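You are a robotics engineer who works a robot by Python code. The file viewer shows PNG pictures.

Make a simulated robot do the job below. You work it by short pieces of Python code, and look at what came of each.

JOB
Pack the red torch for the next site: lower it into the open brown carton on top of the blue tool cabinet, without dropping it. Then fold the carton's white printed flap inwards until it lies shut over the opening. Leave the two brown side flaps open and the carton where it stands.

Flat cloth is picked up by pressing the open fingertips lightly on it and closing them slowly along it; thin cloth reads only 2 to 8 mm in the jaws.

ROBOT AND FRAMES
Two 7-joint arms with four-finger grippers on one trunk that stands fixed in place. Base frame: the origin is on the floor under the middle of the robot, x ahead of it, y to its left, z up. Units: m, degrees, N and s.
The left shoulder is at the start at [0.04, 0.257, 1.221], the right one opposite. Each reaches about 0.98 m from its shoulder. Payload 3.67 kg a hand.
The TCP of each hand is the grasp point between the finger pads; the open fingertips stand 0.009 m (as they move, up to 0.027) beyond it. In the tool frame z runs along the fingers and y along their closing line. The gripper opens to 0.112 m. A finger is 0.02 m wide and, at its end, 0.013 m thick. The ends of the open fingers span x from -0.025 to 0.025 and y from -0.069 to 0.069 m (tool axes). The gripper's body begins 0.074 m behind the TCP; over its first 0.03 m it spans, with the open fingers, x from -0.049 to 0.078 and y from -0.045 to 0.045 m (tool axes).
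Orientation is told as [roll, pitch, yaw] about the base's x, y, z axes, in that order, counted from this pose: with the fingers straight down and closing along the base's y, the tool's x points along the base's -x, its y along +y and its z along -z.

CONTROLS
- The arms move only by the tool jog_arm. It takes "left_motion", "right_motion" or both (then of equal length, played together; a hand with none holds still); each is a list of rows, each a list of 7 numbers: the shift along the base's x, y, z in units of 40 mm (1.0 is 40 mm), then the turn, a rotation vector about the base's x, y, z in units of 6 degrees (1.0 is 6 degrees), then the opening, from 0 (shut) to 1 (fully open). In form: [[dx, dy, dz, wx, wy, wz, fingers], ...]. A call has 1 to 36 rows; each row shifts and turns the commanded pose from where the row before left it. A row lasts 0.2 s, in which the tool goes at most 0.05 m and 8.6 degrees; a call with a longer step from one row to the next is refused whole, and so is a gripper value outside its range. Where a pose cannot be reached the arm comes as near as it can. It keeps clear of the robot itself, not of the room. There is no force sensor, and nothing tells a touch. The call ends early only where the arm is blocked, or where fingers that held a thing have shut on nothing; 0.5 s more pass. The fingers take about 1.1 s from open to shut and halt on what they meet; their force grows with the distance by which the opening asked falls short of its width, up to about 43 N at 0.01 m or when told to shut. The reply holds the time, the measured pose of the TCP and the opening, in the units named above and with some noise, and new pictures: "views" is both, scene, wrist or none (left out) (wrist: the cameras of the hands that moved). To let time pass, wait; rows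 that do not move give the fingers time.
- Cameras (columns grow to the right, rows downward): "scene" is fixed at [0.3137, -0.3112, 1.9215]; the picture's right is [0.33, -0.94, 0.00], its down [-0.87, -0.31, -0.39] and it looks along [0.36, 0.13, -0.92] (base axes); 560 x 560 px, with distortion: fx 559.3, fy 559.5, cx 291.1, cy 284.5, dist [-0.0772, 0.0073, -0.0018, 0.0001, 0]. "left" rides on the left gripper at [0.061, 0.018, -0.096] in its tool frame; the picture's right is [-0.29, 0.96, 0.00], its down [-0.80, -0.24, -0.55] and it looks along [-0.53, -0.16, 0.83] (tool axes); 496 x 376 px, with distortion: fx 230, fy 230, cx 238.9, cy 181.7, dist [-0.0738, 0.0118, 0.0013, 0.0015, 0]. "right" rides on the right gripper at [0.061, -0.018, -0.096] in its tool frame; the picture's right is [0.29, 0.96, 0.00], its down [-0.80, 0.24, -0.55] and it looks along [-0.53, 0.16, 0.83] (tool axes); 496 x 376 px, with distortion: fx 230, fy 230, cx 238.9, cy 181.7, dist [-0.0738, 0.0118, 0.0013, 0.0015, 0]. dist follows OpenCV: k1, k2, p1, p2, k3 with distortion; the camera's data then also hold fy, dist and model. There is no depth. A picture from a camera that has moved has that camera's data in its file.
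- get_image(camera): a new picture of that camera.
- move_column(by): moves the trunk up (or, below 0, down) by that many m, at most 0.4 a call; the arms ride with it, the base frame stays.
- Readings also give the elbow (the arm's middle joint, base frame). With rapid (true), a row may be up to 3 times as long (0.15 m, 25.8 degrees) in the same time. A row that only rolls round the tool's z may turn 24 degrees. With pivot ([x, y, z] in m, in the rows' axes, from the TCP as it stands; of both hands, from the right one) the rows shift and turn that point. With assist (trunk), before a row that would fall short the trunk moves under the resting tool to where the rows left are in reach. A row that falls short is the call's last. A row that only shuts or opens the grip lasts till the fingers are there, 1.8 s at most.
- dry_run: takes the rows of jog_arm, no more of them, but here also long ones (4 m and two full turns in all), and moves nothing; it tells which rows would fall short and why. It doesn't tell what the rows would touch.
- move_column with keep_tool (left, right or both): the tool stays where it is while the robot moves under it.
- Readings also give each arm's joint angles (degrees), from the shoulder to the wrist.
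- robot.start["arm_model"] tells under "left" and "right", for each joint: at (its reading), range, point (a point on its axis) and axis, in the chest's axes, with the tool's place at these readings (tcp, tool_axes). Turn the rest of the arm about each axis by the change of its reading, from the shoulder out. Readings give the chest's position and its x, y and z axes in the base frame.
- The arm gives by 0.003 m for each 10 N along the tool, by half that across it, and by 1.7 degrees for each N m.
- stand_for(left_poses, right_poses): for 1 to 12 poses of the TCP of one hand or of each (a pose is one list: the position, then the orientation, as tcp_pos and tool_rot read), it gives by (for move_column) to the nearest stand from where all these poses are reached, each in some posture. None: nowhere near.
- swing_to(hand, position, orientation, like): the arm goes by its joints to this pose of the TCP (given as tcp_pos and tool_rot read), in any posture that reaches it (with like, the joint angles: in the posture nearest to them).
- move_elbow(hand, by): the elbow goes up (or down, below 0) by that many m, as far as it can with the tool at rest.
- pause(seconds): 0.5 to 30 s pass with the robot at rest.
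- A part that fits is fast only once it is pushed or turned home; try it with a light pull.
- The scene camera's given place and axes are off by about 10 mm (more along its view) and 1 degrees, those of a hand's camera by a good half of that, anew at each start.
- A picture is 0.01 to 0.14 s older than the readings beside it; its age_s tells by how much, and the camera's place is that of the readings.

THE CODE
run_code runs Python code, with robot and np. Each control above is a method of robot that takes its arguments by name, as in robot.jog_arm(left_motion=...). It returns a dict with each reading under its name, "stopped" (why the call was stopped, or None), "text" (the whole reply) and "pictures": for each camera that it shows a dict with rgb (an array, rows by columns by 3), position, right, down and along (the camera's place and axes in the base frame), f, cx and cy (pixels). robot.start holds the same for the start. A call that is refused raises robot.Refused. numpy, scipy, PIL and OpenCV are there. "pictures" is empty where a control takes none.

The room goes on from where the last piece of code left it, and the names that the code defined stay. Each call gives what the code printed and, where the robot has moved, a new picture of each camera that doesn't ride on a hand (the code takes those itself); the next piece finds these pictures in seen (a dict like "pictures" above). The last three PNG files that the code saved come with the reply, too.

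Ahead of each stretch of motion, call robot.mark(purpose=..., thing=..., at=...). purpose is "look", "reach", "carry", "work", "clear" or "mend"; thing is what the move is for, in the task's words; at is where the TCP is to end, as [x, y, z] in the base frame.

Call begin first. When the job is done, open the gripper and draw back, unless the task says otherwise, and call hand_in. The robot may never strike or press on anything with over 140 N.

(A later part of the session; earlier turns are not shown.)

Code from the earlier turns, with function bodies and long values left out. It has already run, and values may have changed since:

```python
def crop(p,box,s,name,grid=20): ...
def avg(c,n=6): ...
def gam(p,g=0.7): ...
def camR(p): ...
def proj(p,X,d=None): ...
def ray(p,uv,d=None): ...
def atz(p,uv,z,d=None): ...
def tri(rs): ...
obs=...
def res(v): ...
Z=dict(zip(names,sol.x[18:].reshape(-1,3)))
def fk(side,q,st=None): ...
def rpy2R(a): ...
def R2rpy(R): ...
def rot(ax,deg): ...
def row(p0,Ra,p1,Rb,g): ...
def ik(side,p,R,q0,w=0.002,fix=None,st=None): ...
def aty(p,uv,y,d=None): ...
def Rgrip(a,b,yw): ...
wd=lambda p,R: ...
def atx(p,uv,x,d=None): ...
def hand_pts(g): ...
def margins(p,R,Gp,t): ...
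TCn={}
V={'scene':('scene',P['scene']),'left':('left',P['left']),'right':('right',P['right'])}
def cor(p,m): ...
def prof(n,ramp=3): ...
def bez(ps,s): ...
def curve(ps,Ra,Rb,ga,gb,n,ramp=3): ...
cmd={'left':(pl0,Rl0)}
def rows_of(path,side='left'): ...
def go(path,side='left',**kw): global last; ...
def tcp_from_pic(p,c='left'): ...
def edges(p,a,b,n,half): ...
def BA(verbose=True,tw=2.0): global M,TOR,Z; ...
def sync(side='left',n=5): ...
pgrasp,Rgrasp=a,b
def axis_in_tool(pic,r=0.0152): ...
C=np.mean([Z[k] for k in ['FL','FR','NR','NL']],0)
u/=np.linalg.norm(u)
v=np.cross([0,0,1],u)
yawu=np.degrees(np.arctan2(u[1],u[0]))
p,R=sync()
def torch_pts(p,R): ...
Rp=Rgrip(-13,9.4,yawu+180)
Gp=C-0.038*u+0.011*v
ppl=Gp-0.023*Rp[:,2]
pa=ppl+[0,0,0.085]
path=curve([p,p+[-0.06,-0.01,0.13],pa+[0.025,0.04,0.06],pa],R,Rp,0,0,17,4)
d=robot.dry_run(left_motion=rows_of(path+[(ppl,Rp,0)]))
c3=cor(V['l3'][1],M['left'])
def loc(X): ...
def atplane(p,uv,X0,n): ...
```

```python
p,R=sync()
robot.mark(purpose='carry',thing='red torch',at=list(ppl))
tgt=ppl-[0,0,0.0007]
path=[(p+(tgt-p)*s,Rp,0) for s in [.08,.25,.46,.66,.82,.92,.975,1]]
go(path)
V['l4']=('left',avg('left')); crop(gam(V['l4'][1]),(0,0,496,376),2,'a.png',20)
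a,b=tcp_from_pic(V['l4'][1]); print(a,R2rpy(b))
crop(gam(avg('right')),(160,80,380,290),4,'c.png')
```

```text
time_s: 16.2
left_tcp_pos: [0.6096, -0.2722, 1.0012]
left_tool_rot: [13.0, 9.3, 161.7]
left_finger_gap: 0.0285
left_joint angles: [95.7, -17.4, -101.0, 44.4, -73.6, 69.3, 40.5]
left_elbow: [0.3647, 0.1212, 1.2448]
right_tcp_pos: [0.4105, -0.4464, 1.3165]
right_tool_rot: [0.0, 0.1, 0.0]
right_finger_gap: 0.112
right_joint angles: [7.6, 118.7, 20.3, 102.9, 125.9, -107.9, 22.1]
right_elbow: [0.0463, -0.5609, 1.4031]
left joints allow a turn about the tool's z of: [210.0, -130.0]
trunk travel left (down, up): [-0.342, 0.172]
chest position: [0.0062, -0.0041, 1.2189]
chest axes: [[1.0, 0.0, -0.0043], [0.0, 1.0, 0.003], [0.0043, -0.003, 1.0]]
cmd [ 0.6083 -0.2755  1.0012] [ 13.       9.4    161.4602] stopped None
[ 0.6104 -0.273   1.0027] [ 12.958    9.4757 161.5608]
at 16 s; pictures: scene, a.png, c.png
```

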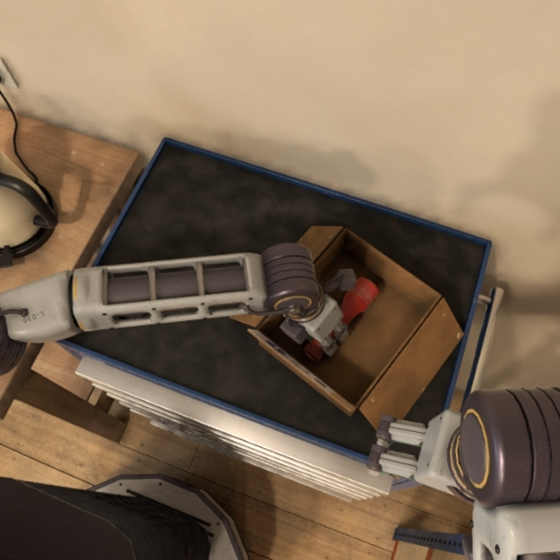

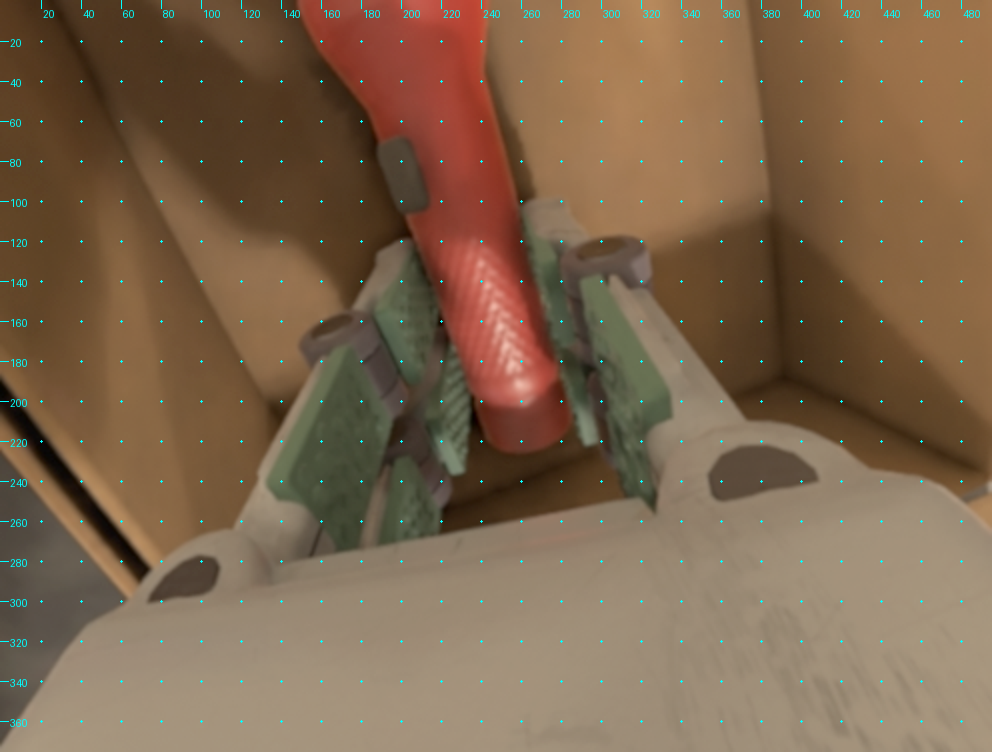

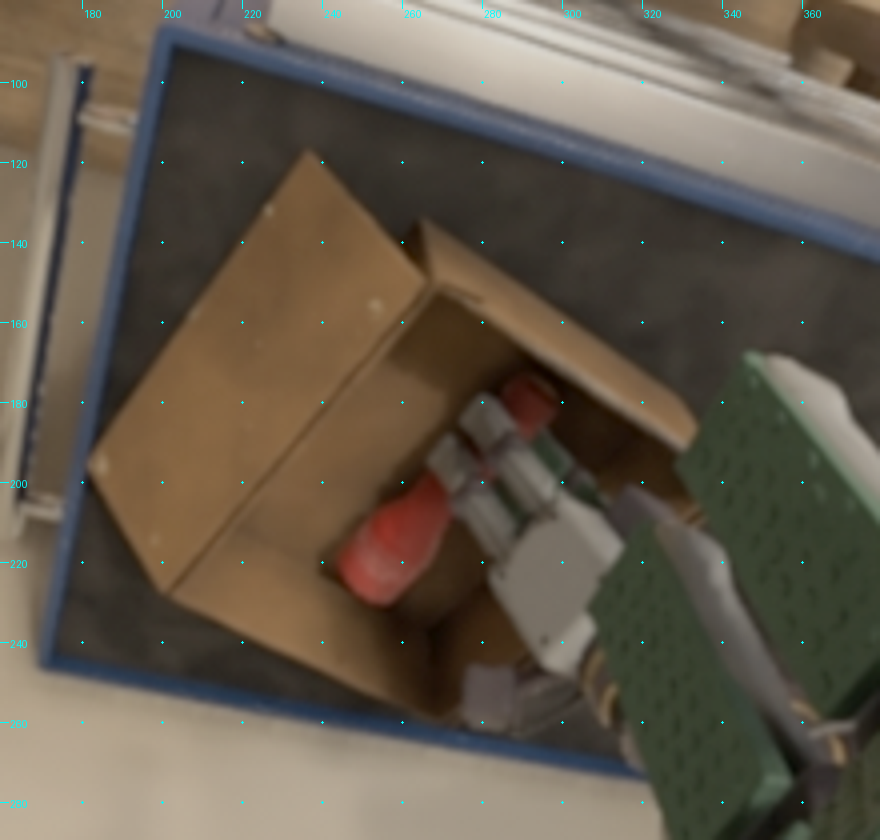

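```python
p,R=sync()
t=p-[0,0,0.002]
robot.mark(purpose='clear',thing='red torch',at=list(t))
go([(t,R,0),(t,R,0.0),(t,R,0.42)])
V['l5']=('left',avg('left')); crop(gam(V['l5'][1]),(0,0,496,376),2,'a.png',20)
a,b=tcp_from_pic(V['l5'][1]); print(a,R2rpy(b))
```

```text
time_s: 17.1
left_tcp_pos: [0.6099, -0.2742, 0.9992]
left_tool_rot: [12.9, 9.1, 161.4]
left_finger_gap: 0.0472
left_joint angles: [95.3, -17.7, -100.9, 43.6, -73.4, 69.6, 39.7]
left_elbow: [0.3634, 0.1179, 1.2456]
right_tcp_pos: [0.4104, -0.4464, 1.3164]
right_tool_rot: [0.0, 0.1, 0.0]
right_finger_gap: 0.112
right_joint angles: [7.5, 118.7, 20.4, 102.9, 125.9, -107.8, 22.1]
right_elbow: [0.0463, -0.5609, 1.4031]
left joints allow a turn about the tool's z of: [210.0, -130.0]
trunk travel left (down, up): [-0.342, 0.172]
chest position: [0.0058, -0.0041, 1.2189]
chest axes: [[1.0, 0.0, -0.0039], [0.0, 1.0, 0.003], [0.0039, -0.003, 1.0]]
cmd [ 0.6104 -0.273   1.0007] [ 12.958    9.4757 161.5608] stopped None
[ 0.6098 -0.272   1.0001] [ 13.0229   9.0379 161.3156]
at 17 s; pictures: scene, a.png
```

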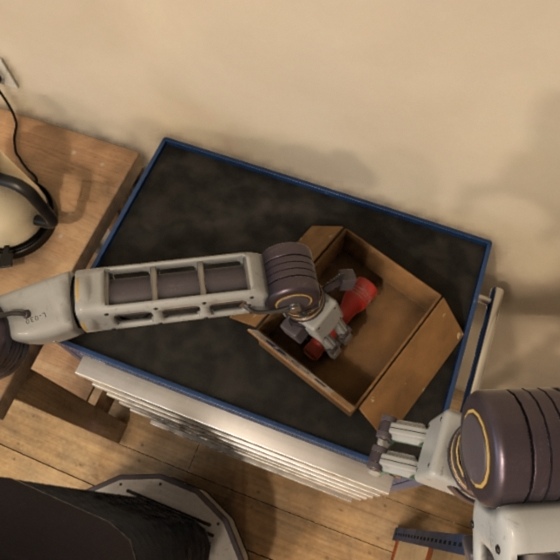

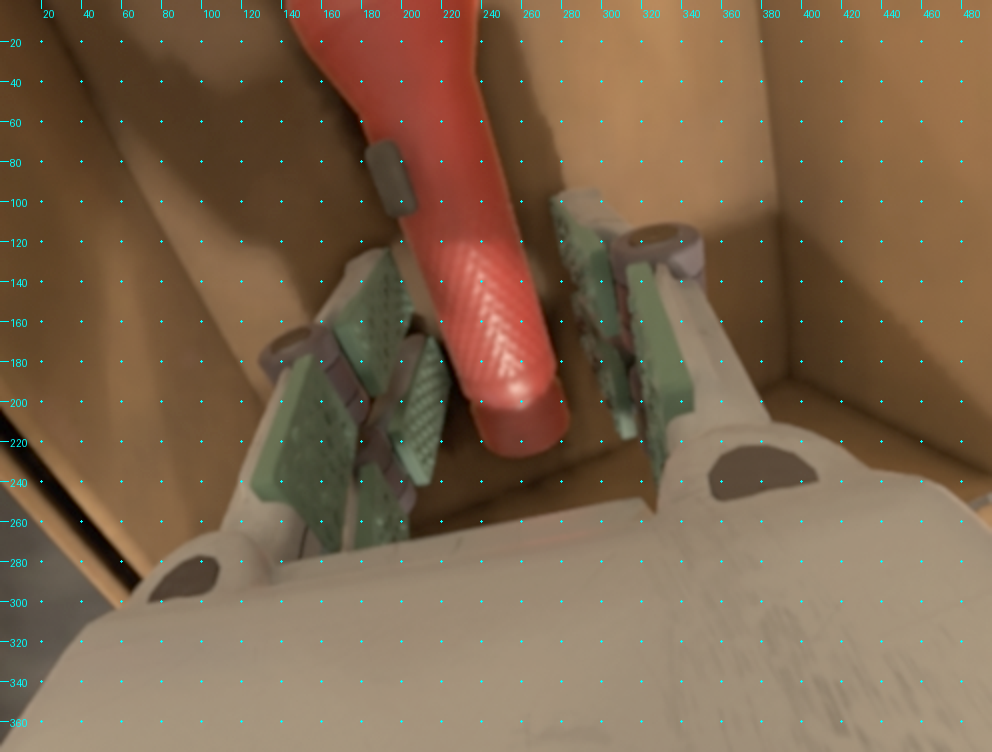

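```python
H=C-0.119*u+0.012*v; H[2]=1.042; ez=np.array([0,0,1.])
Rf=Rgrip(-3,12,yawu+180)
FC=np.array([0.025,0,0.0255]); RC=np.array([-0.025,0,0.0255])
def atF(a,h): return H+a*u+h*ez-Rf@FC
def atR(a,h): return H+a*u+h*ez-Rf@RC
p,R=sync()
pb=atF(-0.034,0.037)
path=curve([p,p-0.17*R[:,2],p+[0,0,.16]-0.03*u,pb+[0,0,.085]-0.03*u,pb],R,Rf,.42,.42,14,2.5)
path=[(a,b,0.42 if i<3 else max(0,0.42-0.14*(i-2))) for i,(a,b,g) in enumerate(path)]
flap=np.array([H+s*((Z['WL']+Z['WR'])/2+0.012*v-H) for s in np.linspace(0,1,10)])
for a,b,g in path:
    Q=np.array([[x,y,z] for x in np.linspace(-.025,.025,6) for y in (-.013-g*.056,.013+g*.056) for z in (.026,0,-.03,-.06)]+[[-.049,0,-.074]])@b.T+a
    d=np.min(np.hypot((Q@u)[:,None]-flap@u,Q[:,2:3]-flap[:,2])); print(loc(a),round(g,2),'clear %.3f'%d)
fold=[atF(-0.022,0.038),atF(-0.008,0.04),atF(0.006,0.04),atF(0.02,0.037),atF(0.033,0.032),atF(0.047,0.027),atF(0.061,0.023),atF(0.073,0.018),atR(0.031,0.003),atR(0.033,-0.003)]
print([loc(x).round(3).tolist() for x in fold])
print(robot.dry_run(left_motion=rows_of(path+[(x,Rf,0) for x in fold+[atR(0.03,-0.02),atR(0.03,0.06)]]))['text'])
print(ik('left',fold[-1],Rf,np.array(last['left_joint angles']),st=last),ik('left',p,R,np.array(last['left_joint angles']),st=last))
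```

```text
[-0.0423  0.0213  1.006 ] 0.42 clear 0.026
[-0.0448  0.0248  1.0216] 0.42 clear 0.029
[-0.049   0.0295  1.046 ] 0.42 clear 0.035
[-0.054   0.0332  1.0705] 0.28 clear 0.044
[-0.0606  0.0354  1.0947] 0.14 clear 0.043
[-0.0702  0.0357  1.118 ] 0 clear 0.044
[-0.0852  0.0332  1.1381] 0 clear 0.037
[-0.106   0.0286  1.1514] 0 clear 0.033
[-0.13    0.0234  1.1566] 0 clear 0.038
[-0.1546  0.0188  1.1544] 0 clear 0.040
[-0.1765  0.0153  1.1429] 0 clear 0.033
[-0.1865  0.0136  1.1205] 0 clear 0.021
[-0.1845  0.0133  1.1045] 0 clear 0.017
[-0.1827  0.0133  1.0987] 0 clear 0.018
[[-0.171, 0.013, 1.1], [-0.157, 0.013, 1.102], [-0.143, 0.013, 1.102], [-0.129, 0.013, 1.099], [-0.116, 0.013, 1.094], [-0.102, 0.013, 1.089], [-0.088, 0.013, 1.085], [-0.076, 0.013, 1.08], [-0.069, 0.013, 1.075], [-0.067, 0.013, 1.069]]
every row is in reach
(array([ 104.8319,  -19.2536, -101.9541,   48.8421,  -75.3032,   76.5412,   48.1841]), np.float64(2.780378896850492e-05)) (array([  94.8426,  -18.2593, -100.952 ,   42.2877,  -73.3298,   69.7595,   38.9129]), np.float64(7.593207016516499e-06))
at 17 s; pictures: scene
```

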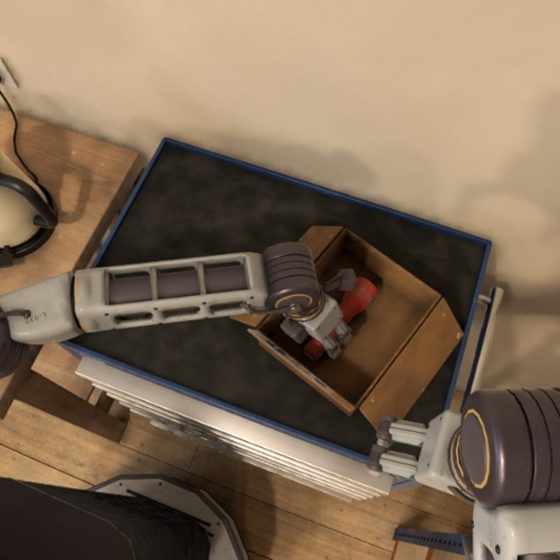

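```python
path=[(a,b,0.42 if i<4 else max(0,0.42-0.14*(i-3))) for i,(a,b,g) in enumerate(path)]
robot.mark(purpose='reach',thing="carton's white printed flap",at=list(pb))
go(path)
V['l6']=('left',avg('left')); crop(gam(V['l6'][1]),(0,0,496,376),2,'a.png',20)
a,b=tcp_from_pic(V['l6'][1]); print(loc(a),R2rpy(b))
crop(gam(avg('right')),(160,80,380,290),4,'c.png')
c6=cor(V['l6'][1],M['left'])
for k in ['WL','WR','NL','NR']: print(k,proj(c6,Z[k]))
```

```text
time_s: 20.9
left_tcp_pos: [0.4766, -0.2355, 1.0984]
left_tool_rot: [3.3, 12.2, 161.7]
left_finger_gap: 0.0
left_joint angles: [114.1, -6.3, -99.7, 81.3, -74.5, 74.3, 67.1]
left_elbow: [0.3586, 0.1847, 1.3579]
right_tcp_pos: [0.4105, -0.4462, 1.3165]
right_tool_rot: [0.0, 0.1, 0.0]
right_finger_gap: 0.112
right_joint angles: [7.4, 118.7, 20.3, 102.9, 125.8, -107.8, 22.1]
right_elbow: [0.0478, -0.5591, 1.4038]
left joints allow a turn about the tool's z of: [240.0, -110.0]
trunk travel left (down, up): [-0.342, 0.172]
chest position: [0.0038, -0.0034, 1.2199]
chest axes: [[1.0, 0.0, -0.0038], [0.0, 1.0, 0.0027], [0.0038, -0.0027, 1.0]]
cmd [ 0.4737 -0.2333  1.0987] [  3.      12.     161.4602] stopped None
[-0.1804  0.0111  1.0976] [  3.2318  12.2957 161.5712]
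WL [[ 73.9606 141.578 ]]
WR [[443.2707  19.4949]]
NL [[102.5781 102.5025]]
NR [[384.9722   9.0378]]
at 21 s; pictures: scene, a.png, c.png
```

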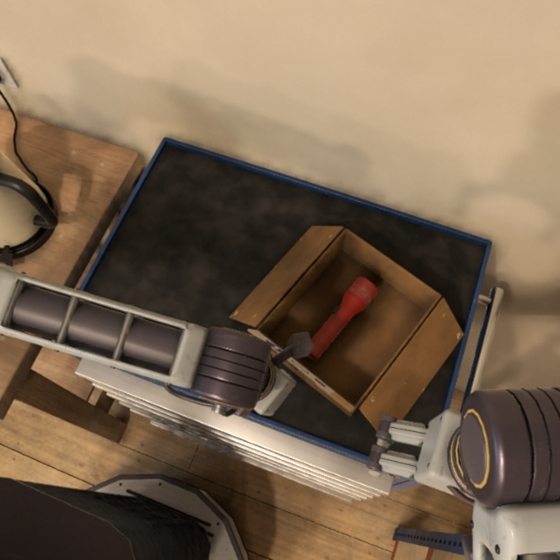

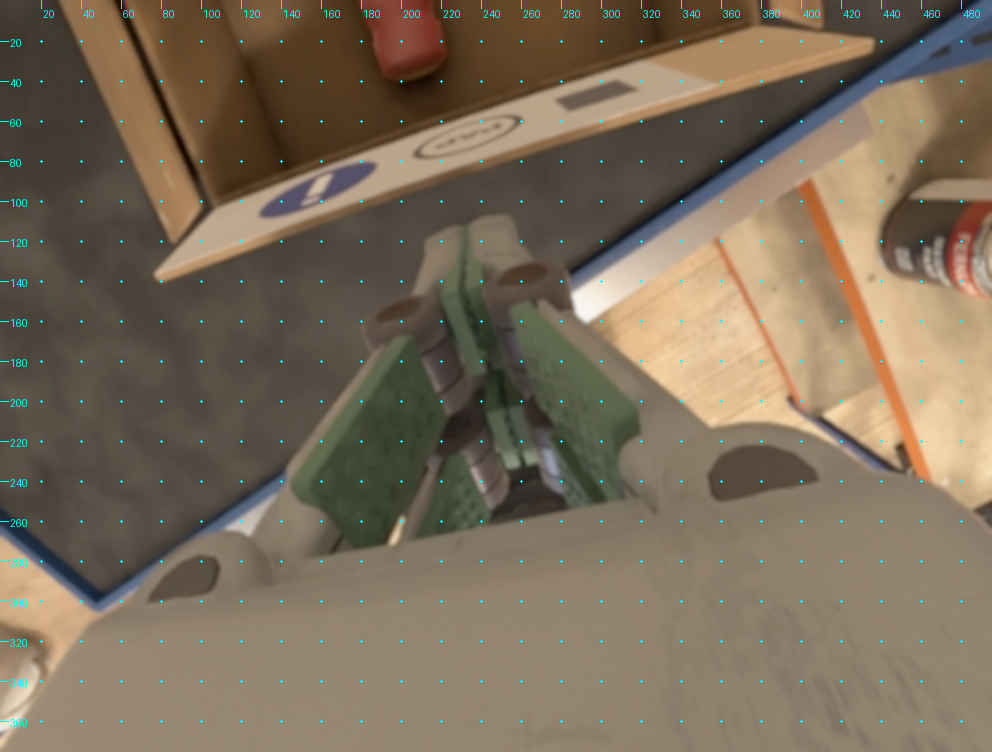

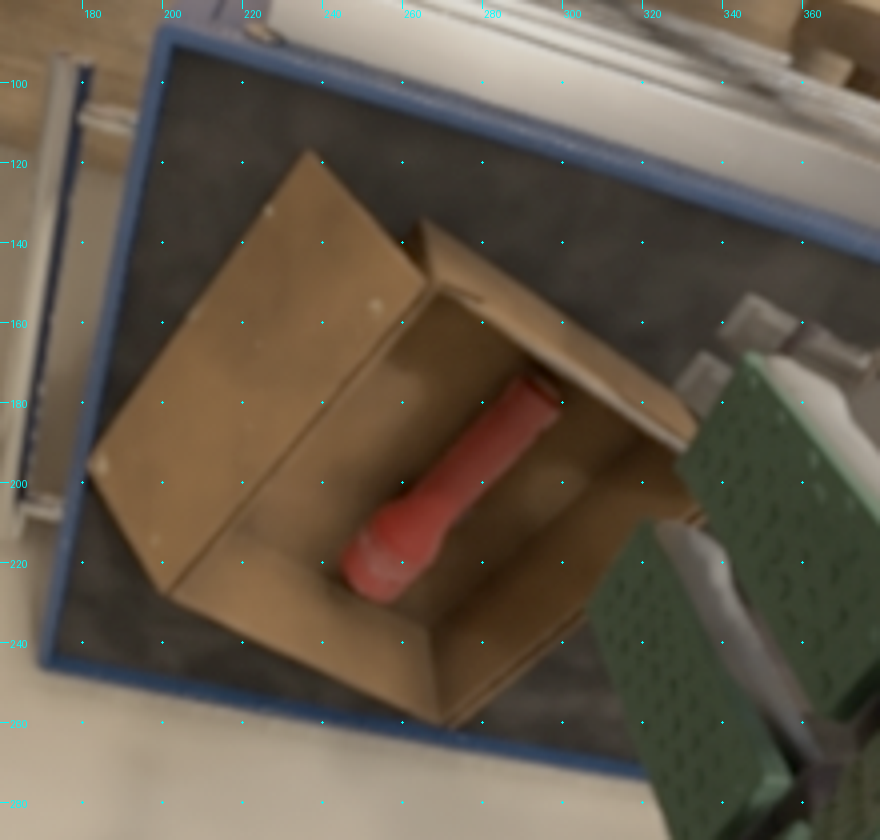

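```python
crop(gam(V['l6'][1]),(60,70,150,150),9,'a.png',10)
crop(gam(V['l6'][1]),(350,0,450,60),9,'b.png',10)
obs['WL']['l6']=(77,138); obs['WR']['l6']=(436.5,21.5); obs['cNL']['l6']=(48.5,305); obs['cNR']['l3']=(453,127.5)
obs['WR']['scene']=(350.5,412); obs['hR']=dict(l3=(382,189),l6=(377,12.5))
CV=BA(False)
for k in ['WL','WR','hR','NL','NR','FL','FR','bNL','cNL','cNR']: print(k,loc(Z[k]),[np.round(proj(CV[c],Z[k])[0]-uv,1).tolist() for c,uv in obs[k].items()])
print('hL',loc(atz(CV['l6'],(106,102),Z['hR'][2])))
tc=cor(TCn['left'],M['left']); print('closed tip',atx(tc,(231,110.5),0.025))
```

```text
cost 22.043630171054133 torch (array([0.8343, 0.    , 0.9742]), array([ 0.3161, -0.9468,  0.061 ]), np.float64(0.015318434632466502)) sd [0.0013 0.0024 0.0138 0.0273 0.0002]
scene [0.0113 0.0035 0.0265] [-0.354  -0.3469 -0.9088]
left [-0.0023  0.006  -0.0028] [ 0.5317 -0.6003  0.0793]
right [ 0.0033 -0.0038 -0.0032] [ 0.2246 -0.0124  0.1564]
WL [-0.1371  0.0976  1.0869] [[0.7, 0.4], [1.1, -0.2], [-0.0, 0.0]]
WR [-0.1375 -0.0972  1.0865] [[0.0, -0.9], [0.2, -0.2], [0.0, -0.0], [0.2, 0.1]]
hR [-0.1193 -0.0955  1.0407] [[0.0, -0.0], [-0.0, 0.0]]
NL [-0.1166  0.1005  1.039 ] [[-0.2, -0.1], [-0.3, 0.2]]
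NR [-0.1179 -0.101   1.039 ] [[-0.4, 0.3], [0.1, 0.7], [-0.2, 0.0]]
FL [0.1188 0.1007 1.0392] [[-0.1, -0.4], [-0.1, -0.6], [-0.3, -0.3]]
FR [ 0.1188 -0.1007  1.0391] [[-0.0, 0.0], [-0.0, 0.0]]
bNL [-0.1194  0.099   0.9612] [[0.2, 0.5], [0.1, -0.1], [0.1, 1.2]]
cNL [-0.3414  0.383   0.9678] [[-0.3, 0.3], [-0.4, 0.8], [0.1, -0.6], [-0.6, 0.2]]
cNR [-0.1275 -0.2568  0.9682] [[-0.2, -0.2], [0.5, -0.3], [-0.1, -0.6]]
hL [-0.1178  0.0981  1.0407]
closed tip [ 0.025  -0.0012  0.0272]
at 21 s; pictures: a.png, b.png
```

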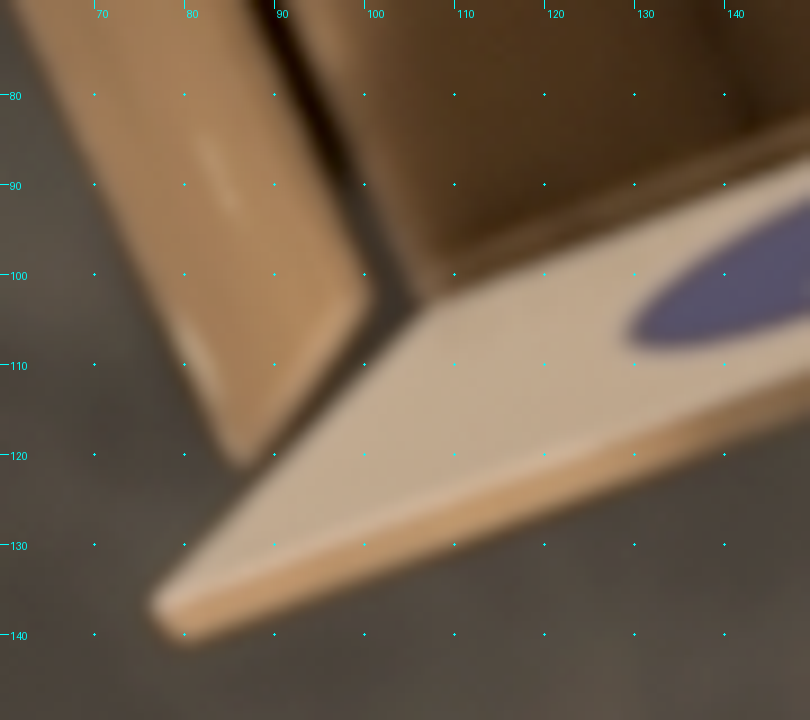

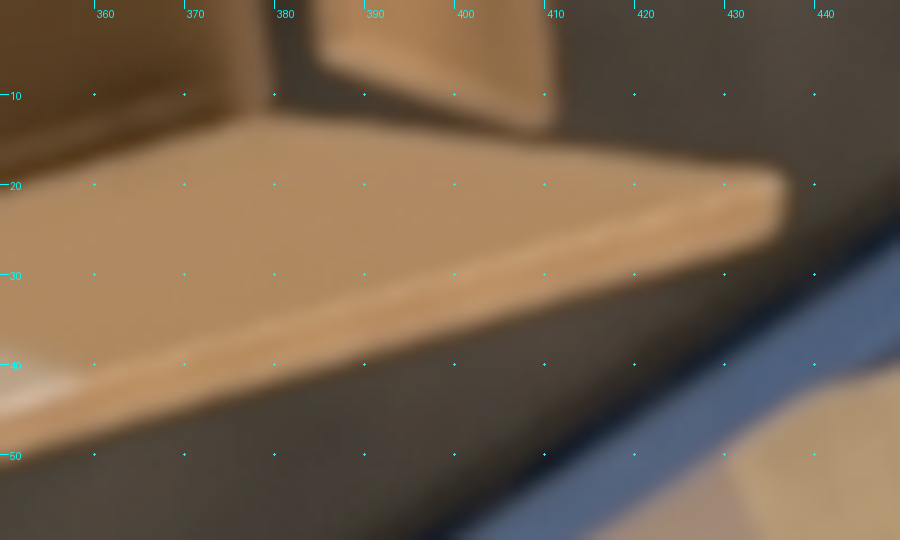

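```python
H=C-0.1185*u+0.011*v; H[2]=1.040
FC=np.array([0.025,0,0.0262]); RC=np.array([-0.025,0,0.0262])
p,R=sync()
robot.mark(purpose='work',thing="carton's white printed flap",at=list(atR(0.033,-0.003)))
go([(x,Rf,0) for x in [atF(-0.025,0.038),atF(-0.016,0.0385),atF(-0.007,0.0395),atF(0.002,0.04),atF(0.010,0.0395),atF(0.016,0.038)]])
V7=avg('left'); crop(gam(V7),(0,0,496,376),2,'a.png',20)
a,b=tcp_from_pic(V7); print(loc(a),loc(cmd['left'][0]),R2rpy(b))
crop(gam(avg('right')),(160,80,380,290),4,'c.png')
```

```text
time_s: 22.5
left_tcp_pos: [0.5203, -0.2498, 1.099]
left_tool_rot: [2.7, 11.8, 161.5]
left_finger_gap: 0.0
left_joint angles: [111.6, -10.5, -100.2, 69.4, -74.0, 76.3, 59.5]
left_elbow: [0.3579, 0.1619, 1.3409]
right_tcp_pos: [0.4107, -0.4464, 1.3164]
right_tool_rot: [0.0, 0.1, 0.0]
right_finger_gap: 0.112
right_joint angles: [7.5, 118.7, 20.3, 102.9, 125.8, -107.8, 22.1]
right_elbow: [0.0478, -0.5591, 1.4038]
left joints allow a turn about the tool's z of: [230.0, -120.0]
trunk travel left (down, up): [-0.342, 0.172]
chest position: [0.004, -0.0037, 1.2199]
chest axes: [[1.0, 0.0, -0.004], [0.0, 1.0, 0.0029], [0.004, -0.0029, 1.0]]
cmd [ 0.5211 -0.2503  1.0984] [  3.      12.     161.4602] stopped None
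[-0.1323  0.0132  1.0978] [-0.1324  0.0124  1.0984] [  2.6605  11.7545 161.444 ]
at 22 s; pictures: scene, a.png, c.png
```

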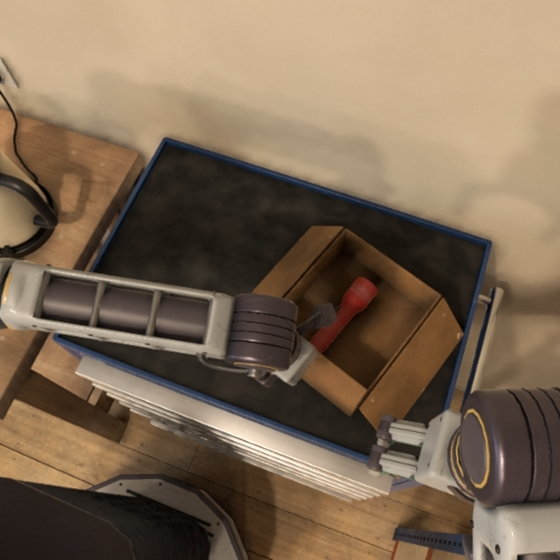

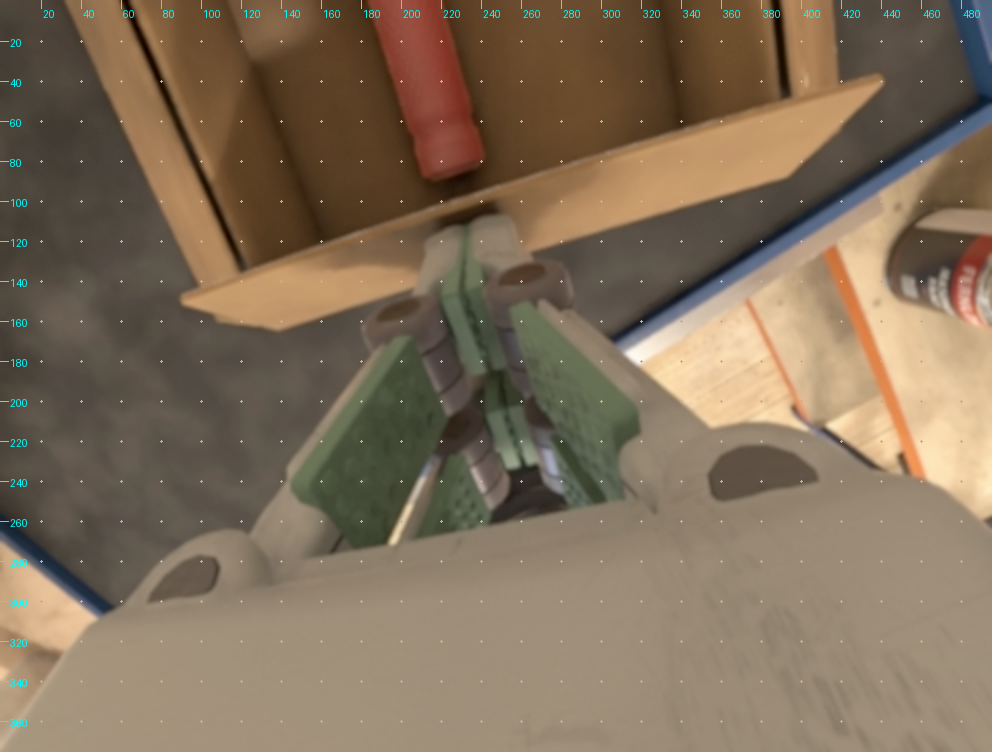

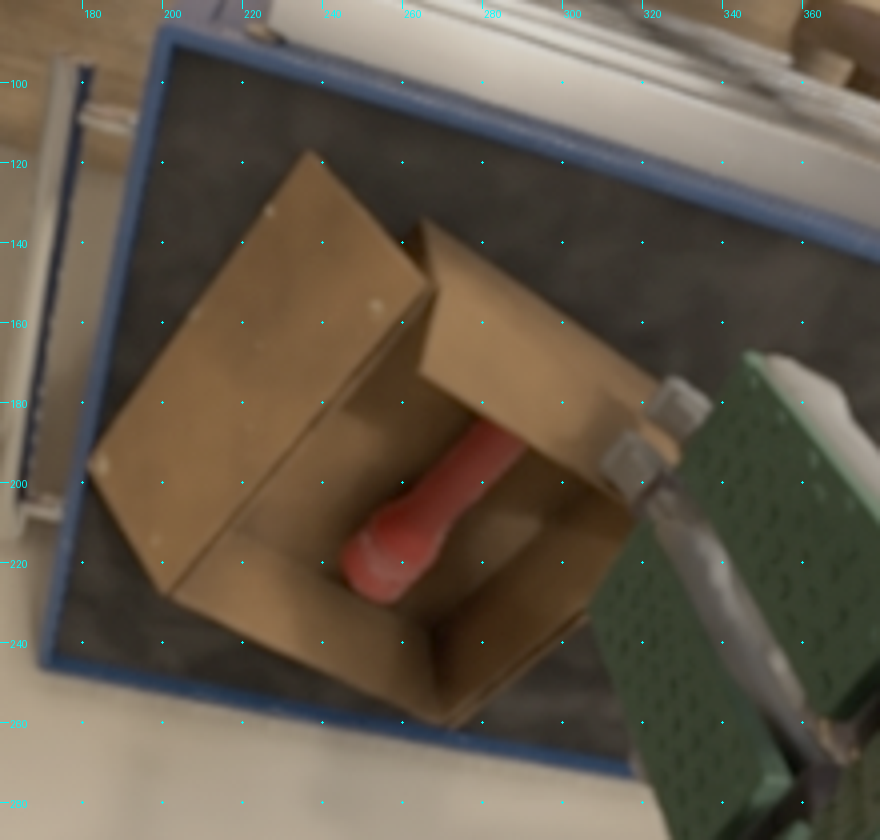

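```python
robot.mark(purpose='work',thing="carton's white printed flap",at=list(atR(0.034,-0.002)))
go([(x,Rf,0) for x in [atF(0.023,0.035),atF(0.033,0.0295),atF(0.044,0.0235),atF(0.056,0.02),atF(0.068,0.0175),atR(0.028,0.004),atR(0.0325,0.001),atR(0.034,-0.002)]])
V8=avg('left'); crop(gam(V8),(0,0,496,376),2,'a.png',20)
a,b=tcp_from_pic(V8); print(loc(a),loc(cmd['left'][0]),R2rpy(b))
R8=avg('right'); crop(gam(R8),(220,120,340,230),8,'c.png',10)
S8=avg('scene'); crop(gam(S8),(300,330,420,430),8,'b.png',10)
```

```text
time_s: 24.3
left_tcp_pos: [0.5827, -0.2702, 1.0727]
left_tool_rot: [2.7, 11.7, 161.4]
left_finger_gap: 0.0
left_joint angles: [105.6, -19.2, -102.1, 49.1, -74.6, 76.9, 48.3]
left_elbow: [0.353, 0.1083, 1.3013]
right_tcp_pos: [0.4079, -0.4457, 1.3162]
right_tool_rot: [0.0, 0.1, 0.0]
right_finger_gap: 0.112
right_joint angles: [7.3, 118.7, 20.3, 102.8, 125.8, -107.7, 22.0]
right_elbow: [0.0478, -0.5591, 1.4038]
left joints allow a turn about the tool's z of: [220.0, -120.0]
trunk travel left (down, up): [-0.342, 0.172]
chest position: [0.0024, -0.0035, 1.221]
chest axes: [[1.0, 0.0, -0.0024], [0.0, 1.0, 0.0024], [0.0024, -0.0024, 1.0]]
cmd [ 0.5845 -0.2715  1.0688] [  3.      12.     161.4602] stopped None
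[-0.0686  0.013   1.0723] [-0.0655  0.0124  1.0688] [  2.8248  11.7791 161.3889]
at 24 s; pictures: scene, a.png, c.png, b.png
```

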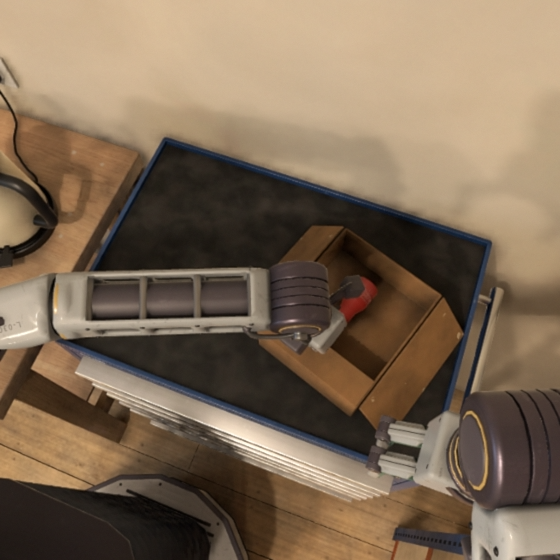

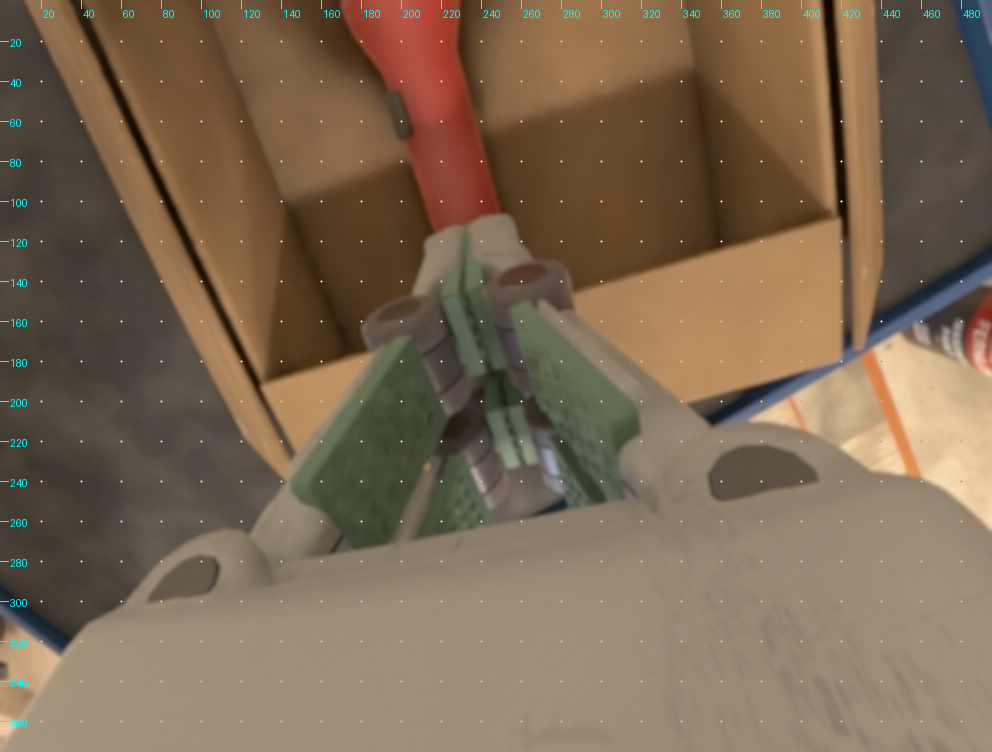

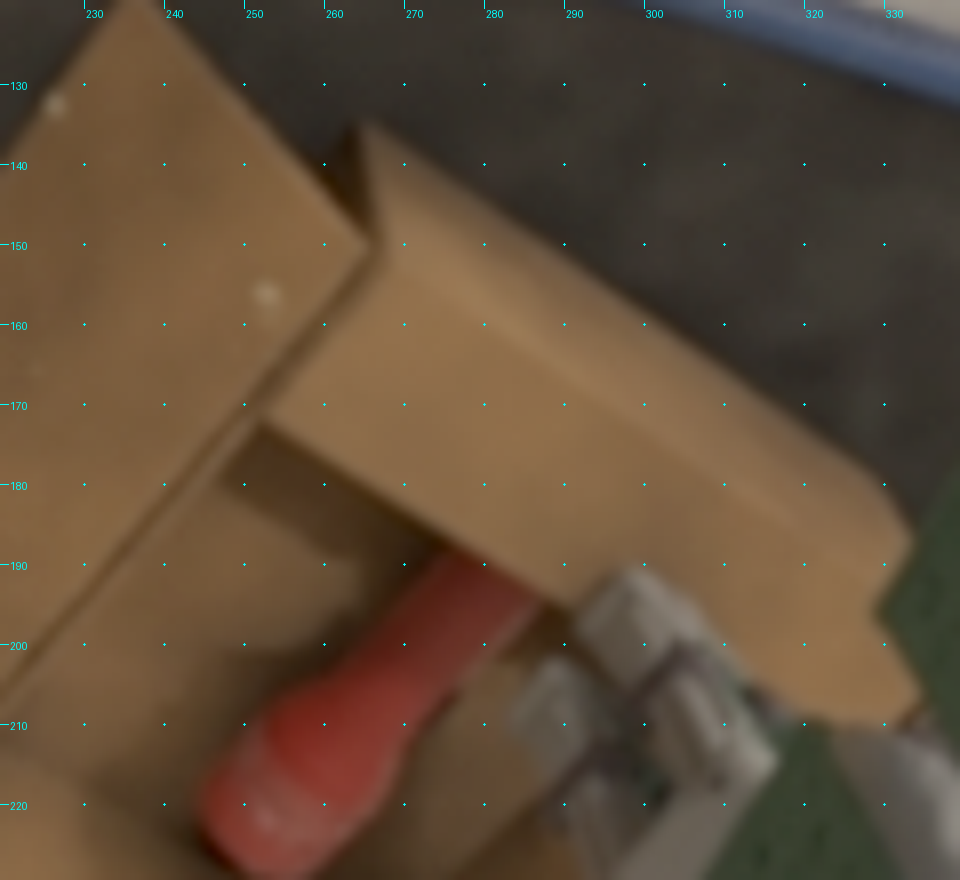

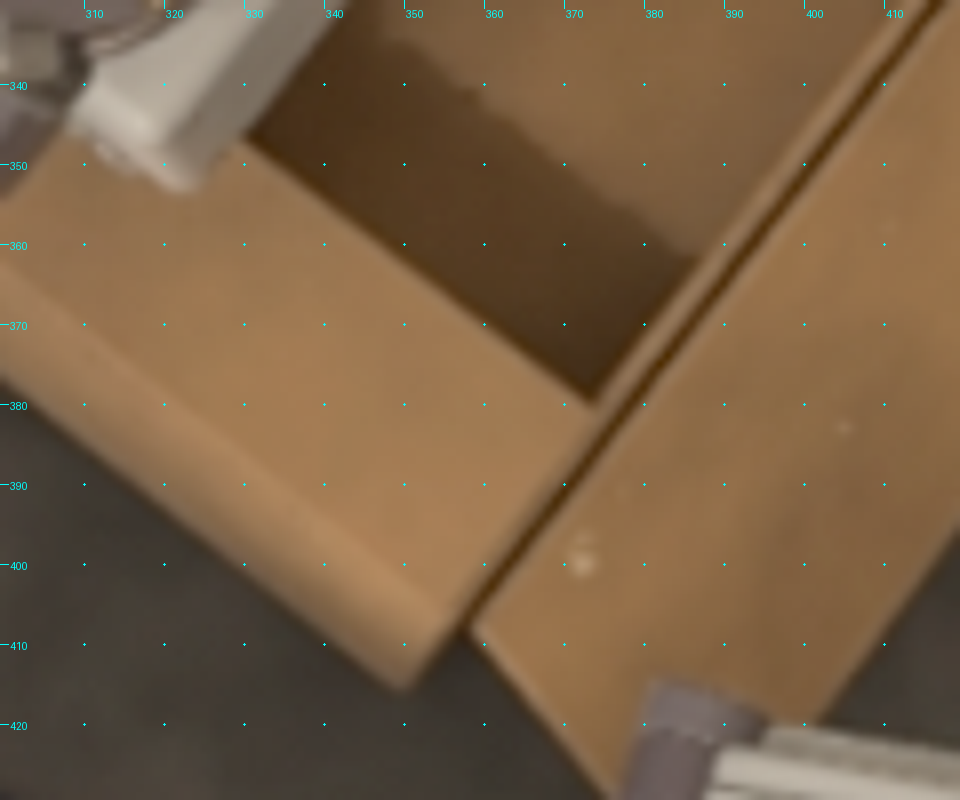

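```python
c8=cor(V8,M['left'])
print('pressed tip corners',loc(atplane(c8,(419,108),C-0.0975*v,v)),loc(atplane(c8,(129.5,191),C+0.0975*v,v)))
p,R=cmd['left']
pend=H-0.07*u+0.13*v+0.2*ez
robot.mark(purpose='clear',thing="carton's white printed flap",at=list(pend))
go([(p+h*ez-0.2*h*u,Rf,0) for h in [0.005,0.015,0.03,0.045,0.055]])
V9=avg('left'); crop(gam(V9),(0,0,496,376),2,'a.png',20)
R9=avg('right'); crop(gam(R9),(220,120,340,230),8,'c.png',10)
S9=avg('scene'); crop(gam(S9),(300,330,420,430),8,'b.png',10)
```

```text
pressed tip corners [-0.0699 -0.0975  1.0405] [-0.0686  0.0975  1.0416]
time_s: 25.6
left_tcp_pos: [0.5735, -0.2696, 1.1236]
left_tool_rot: [2.7, 12.3, 161.5]
left_finger_gap: 0.0
left_joint angles: [109.9, -18.0, -99.2, 50.9, -73.3, 80.1, 49.3]
left_elbow: [0.3476, 0.1194, 1.3256]
right_tcp_pos: [0.4079, -0.4475, 1.3169]
right_tool_rot: [0.0, 0.1, 0.0]
right_finger_gap: 0.112
right_joint angles: [7.5, 118.7, 20.3, 102.9, 125.9, -107.8, 22.1]
right_elbow: [0.0478, -0.5591, 1.4038]
left joints allow a turn about the tool's z of: [220.0, -120.0]
trunk travel left (down, up): [-0.342, 0.172]
chest position: [0.0038, -0.0036, 1.2194]
chest axes: [[1.0, 0.0, -0.0039], [0.0, 1.0, 0.0031], [0.0039, -0.0031, 1.0]]
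cmd [ 0.5741 -0.268   1.1238] [  3.      12.     161.4602] stopped None
at 26 s; pictures: scene, a.png, c.png, b.png
```

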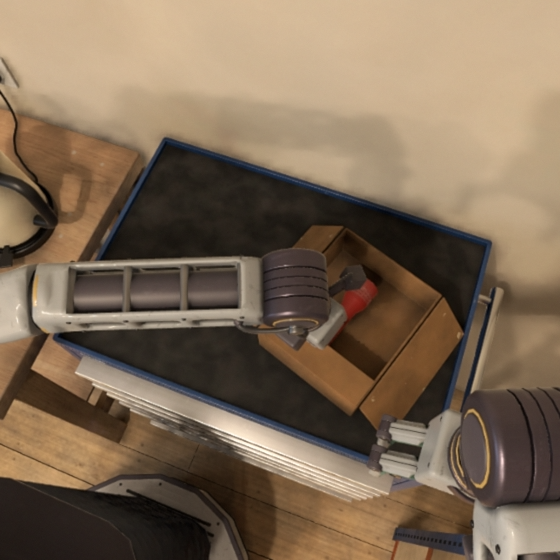

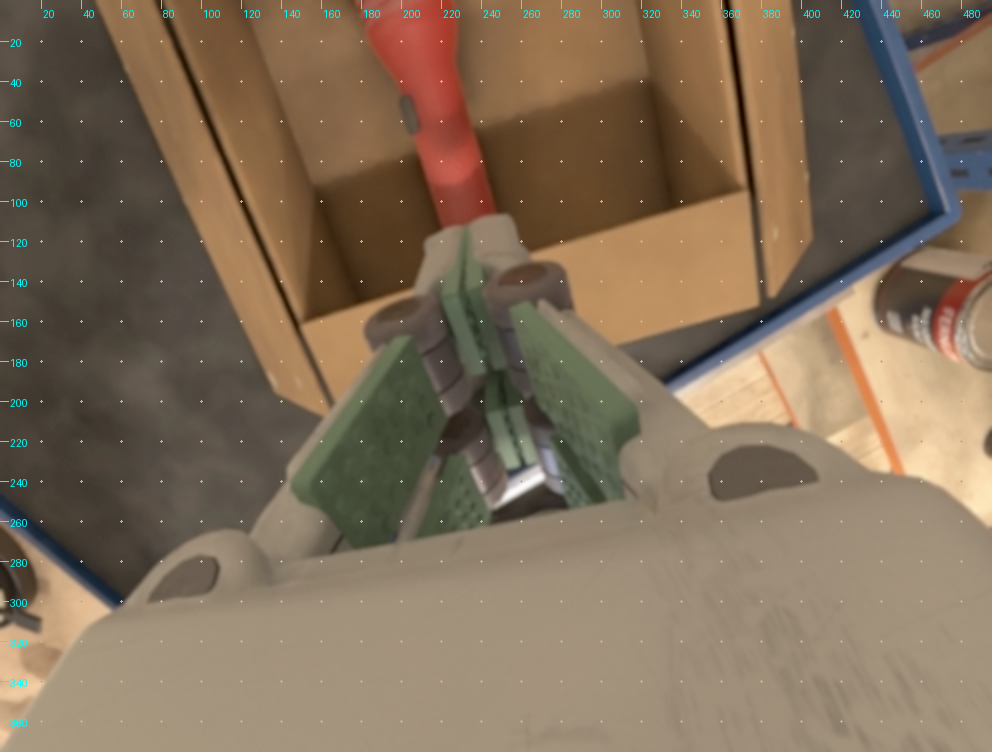

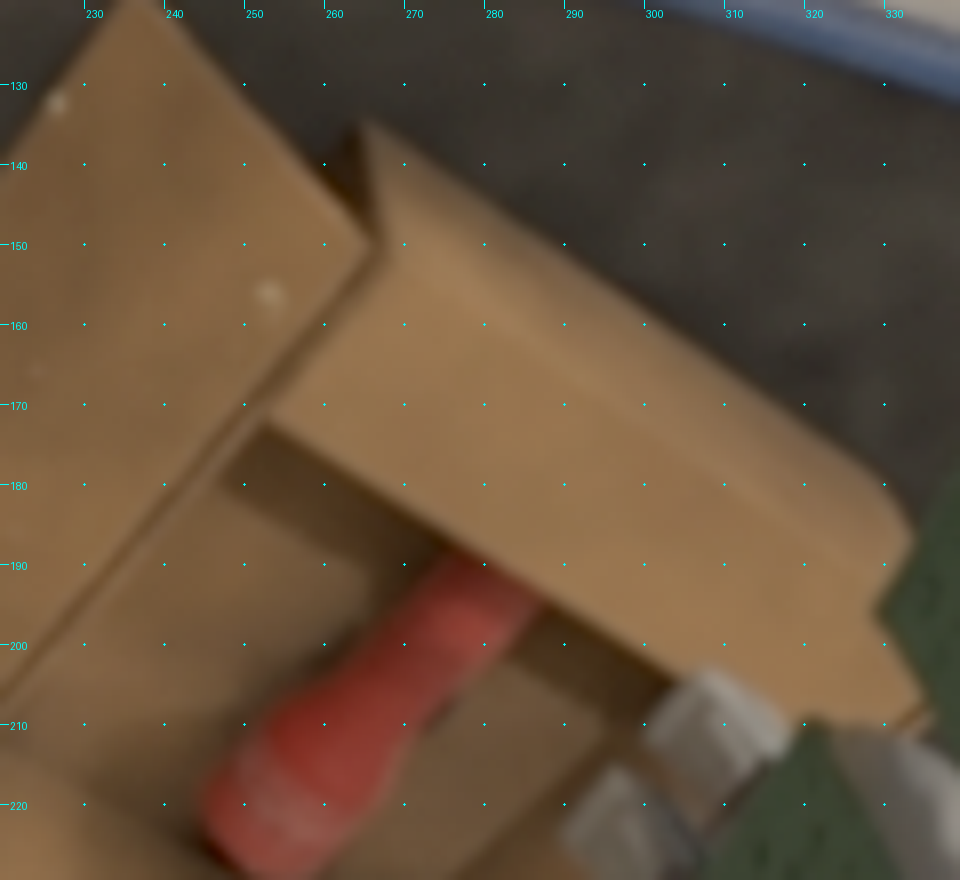

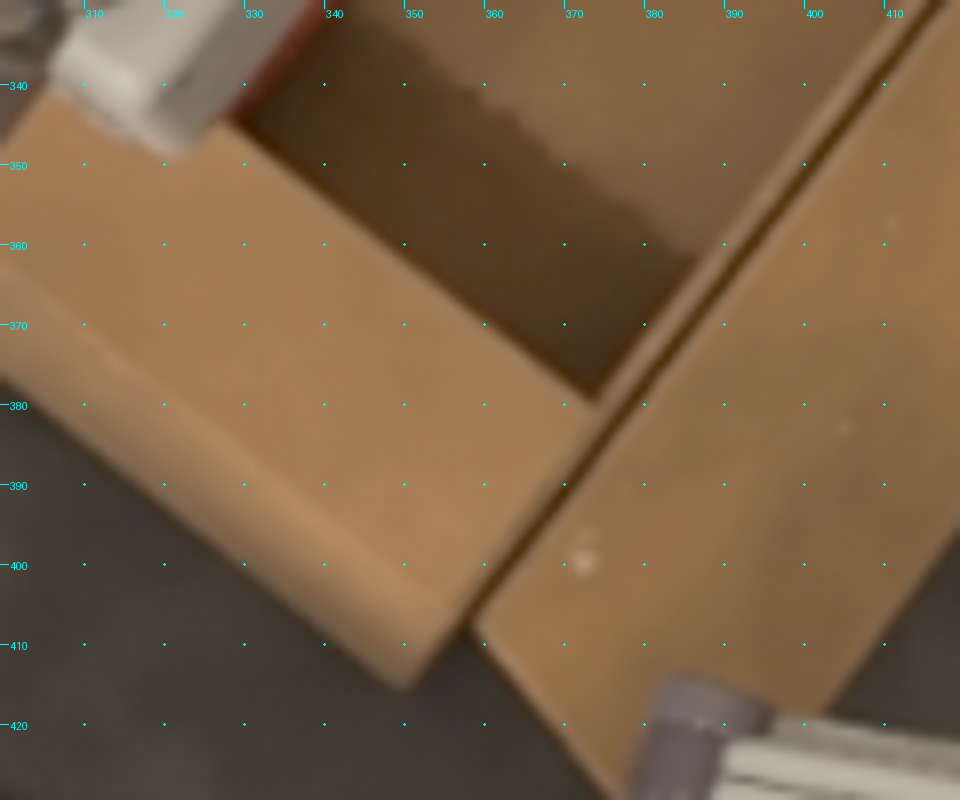

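```python
c9=cor(V9,M['left'])
print('free tip corners',loc(atplane(c9,(372.5,93),C-0.0975*v,v)),loc(atplane(c9,(149.5,161),C+0.0975*v,v)))
p,R=cmd['left']
pend=np.array([0.50,-0.07,1.24])
path=curve([p,p+[-0.015,0.02,0.07],pend],R,R,0,1,9,2.5)
d=robot.dry_run(left_motion=rows_of(path)); print(d['text'])
if 'every row' in d['text']:
    robot.mark(purpose='clear',thing='carton',at=list(pend))
    go(path)
S10=avg('scene'); crop(gam(S10),(200,160,480,440),4,'a.png')
crop(gam(avg('right')),(160,80,380,290),4,'c.png')
crop(gam(avg('left')),(0,0,496,376),2,'b.png',20)
```

```text
free tip corners [-0.0683 -0.0975  1.0386] [-0.0675  0.0975  1.0445]
every row is in reach
time_s: 27.8
left_tcp_pos: [0.5003, -0.0671, 1.2383]
left_tool_rot: [2.7, 12.3, 161.4]
left_finger_gap: 0.1119
left_joint angles: [122.3, 18.7, -92.8, 93.9, -67.8, 86.3, 56.8]
left_elbow: [0.3328, 0.3395, 1.4032]
right_tcp_pos: [0.4082, -0.448, 1.3166]
right_tool_rot: [0.2, 0.1, 0.0]
right_finger_gap: 0.112
right_joint angles: [7.5, 118.5, 20.2, 102.8, 125.7, -107.8, 21.9]
right_elbow: [0.0457, -0.5617, 1.398]
left joints allow a turn about the tool's z of: [230.0, -150.0]
trunk travel left (down, up): [-0.342, 0.172]
chest position: [0.0053, -0.0018, 1.2193]
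chest axes: [[1.0, 0.0, -0.0038], [0.0001, 1.0, 0.0021], [0.0038, -0.0021, 1.0]]
cmd [ 0.5  -0.07  1.24] [  3.      12.     161.4602] stopped None
at 28 s; pictures: scene, a.png, c.png, b.png
```

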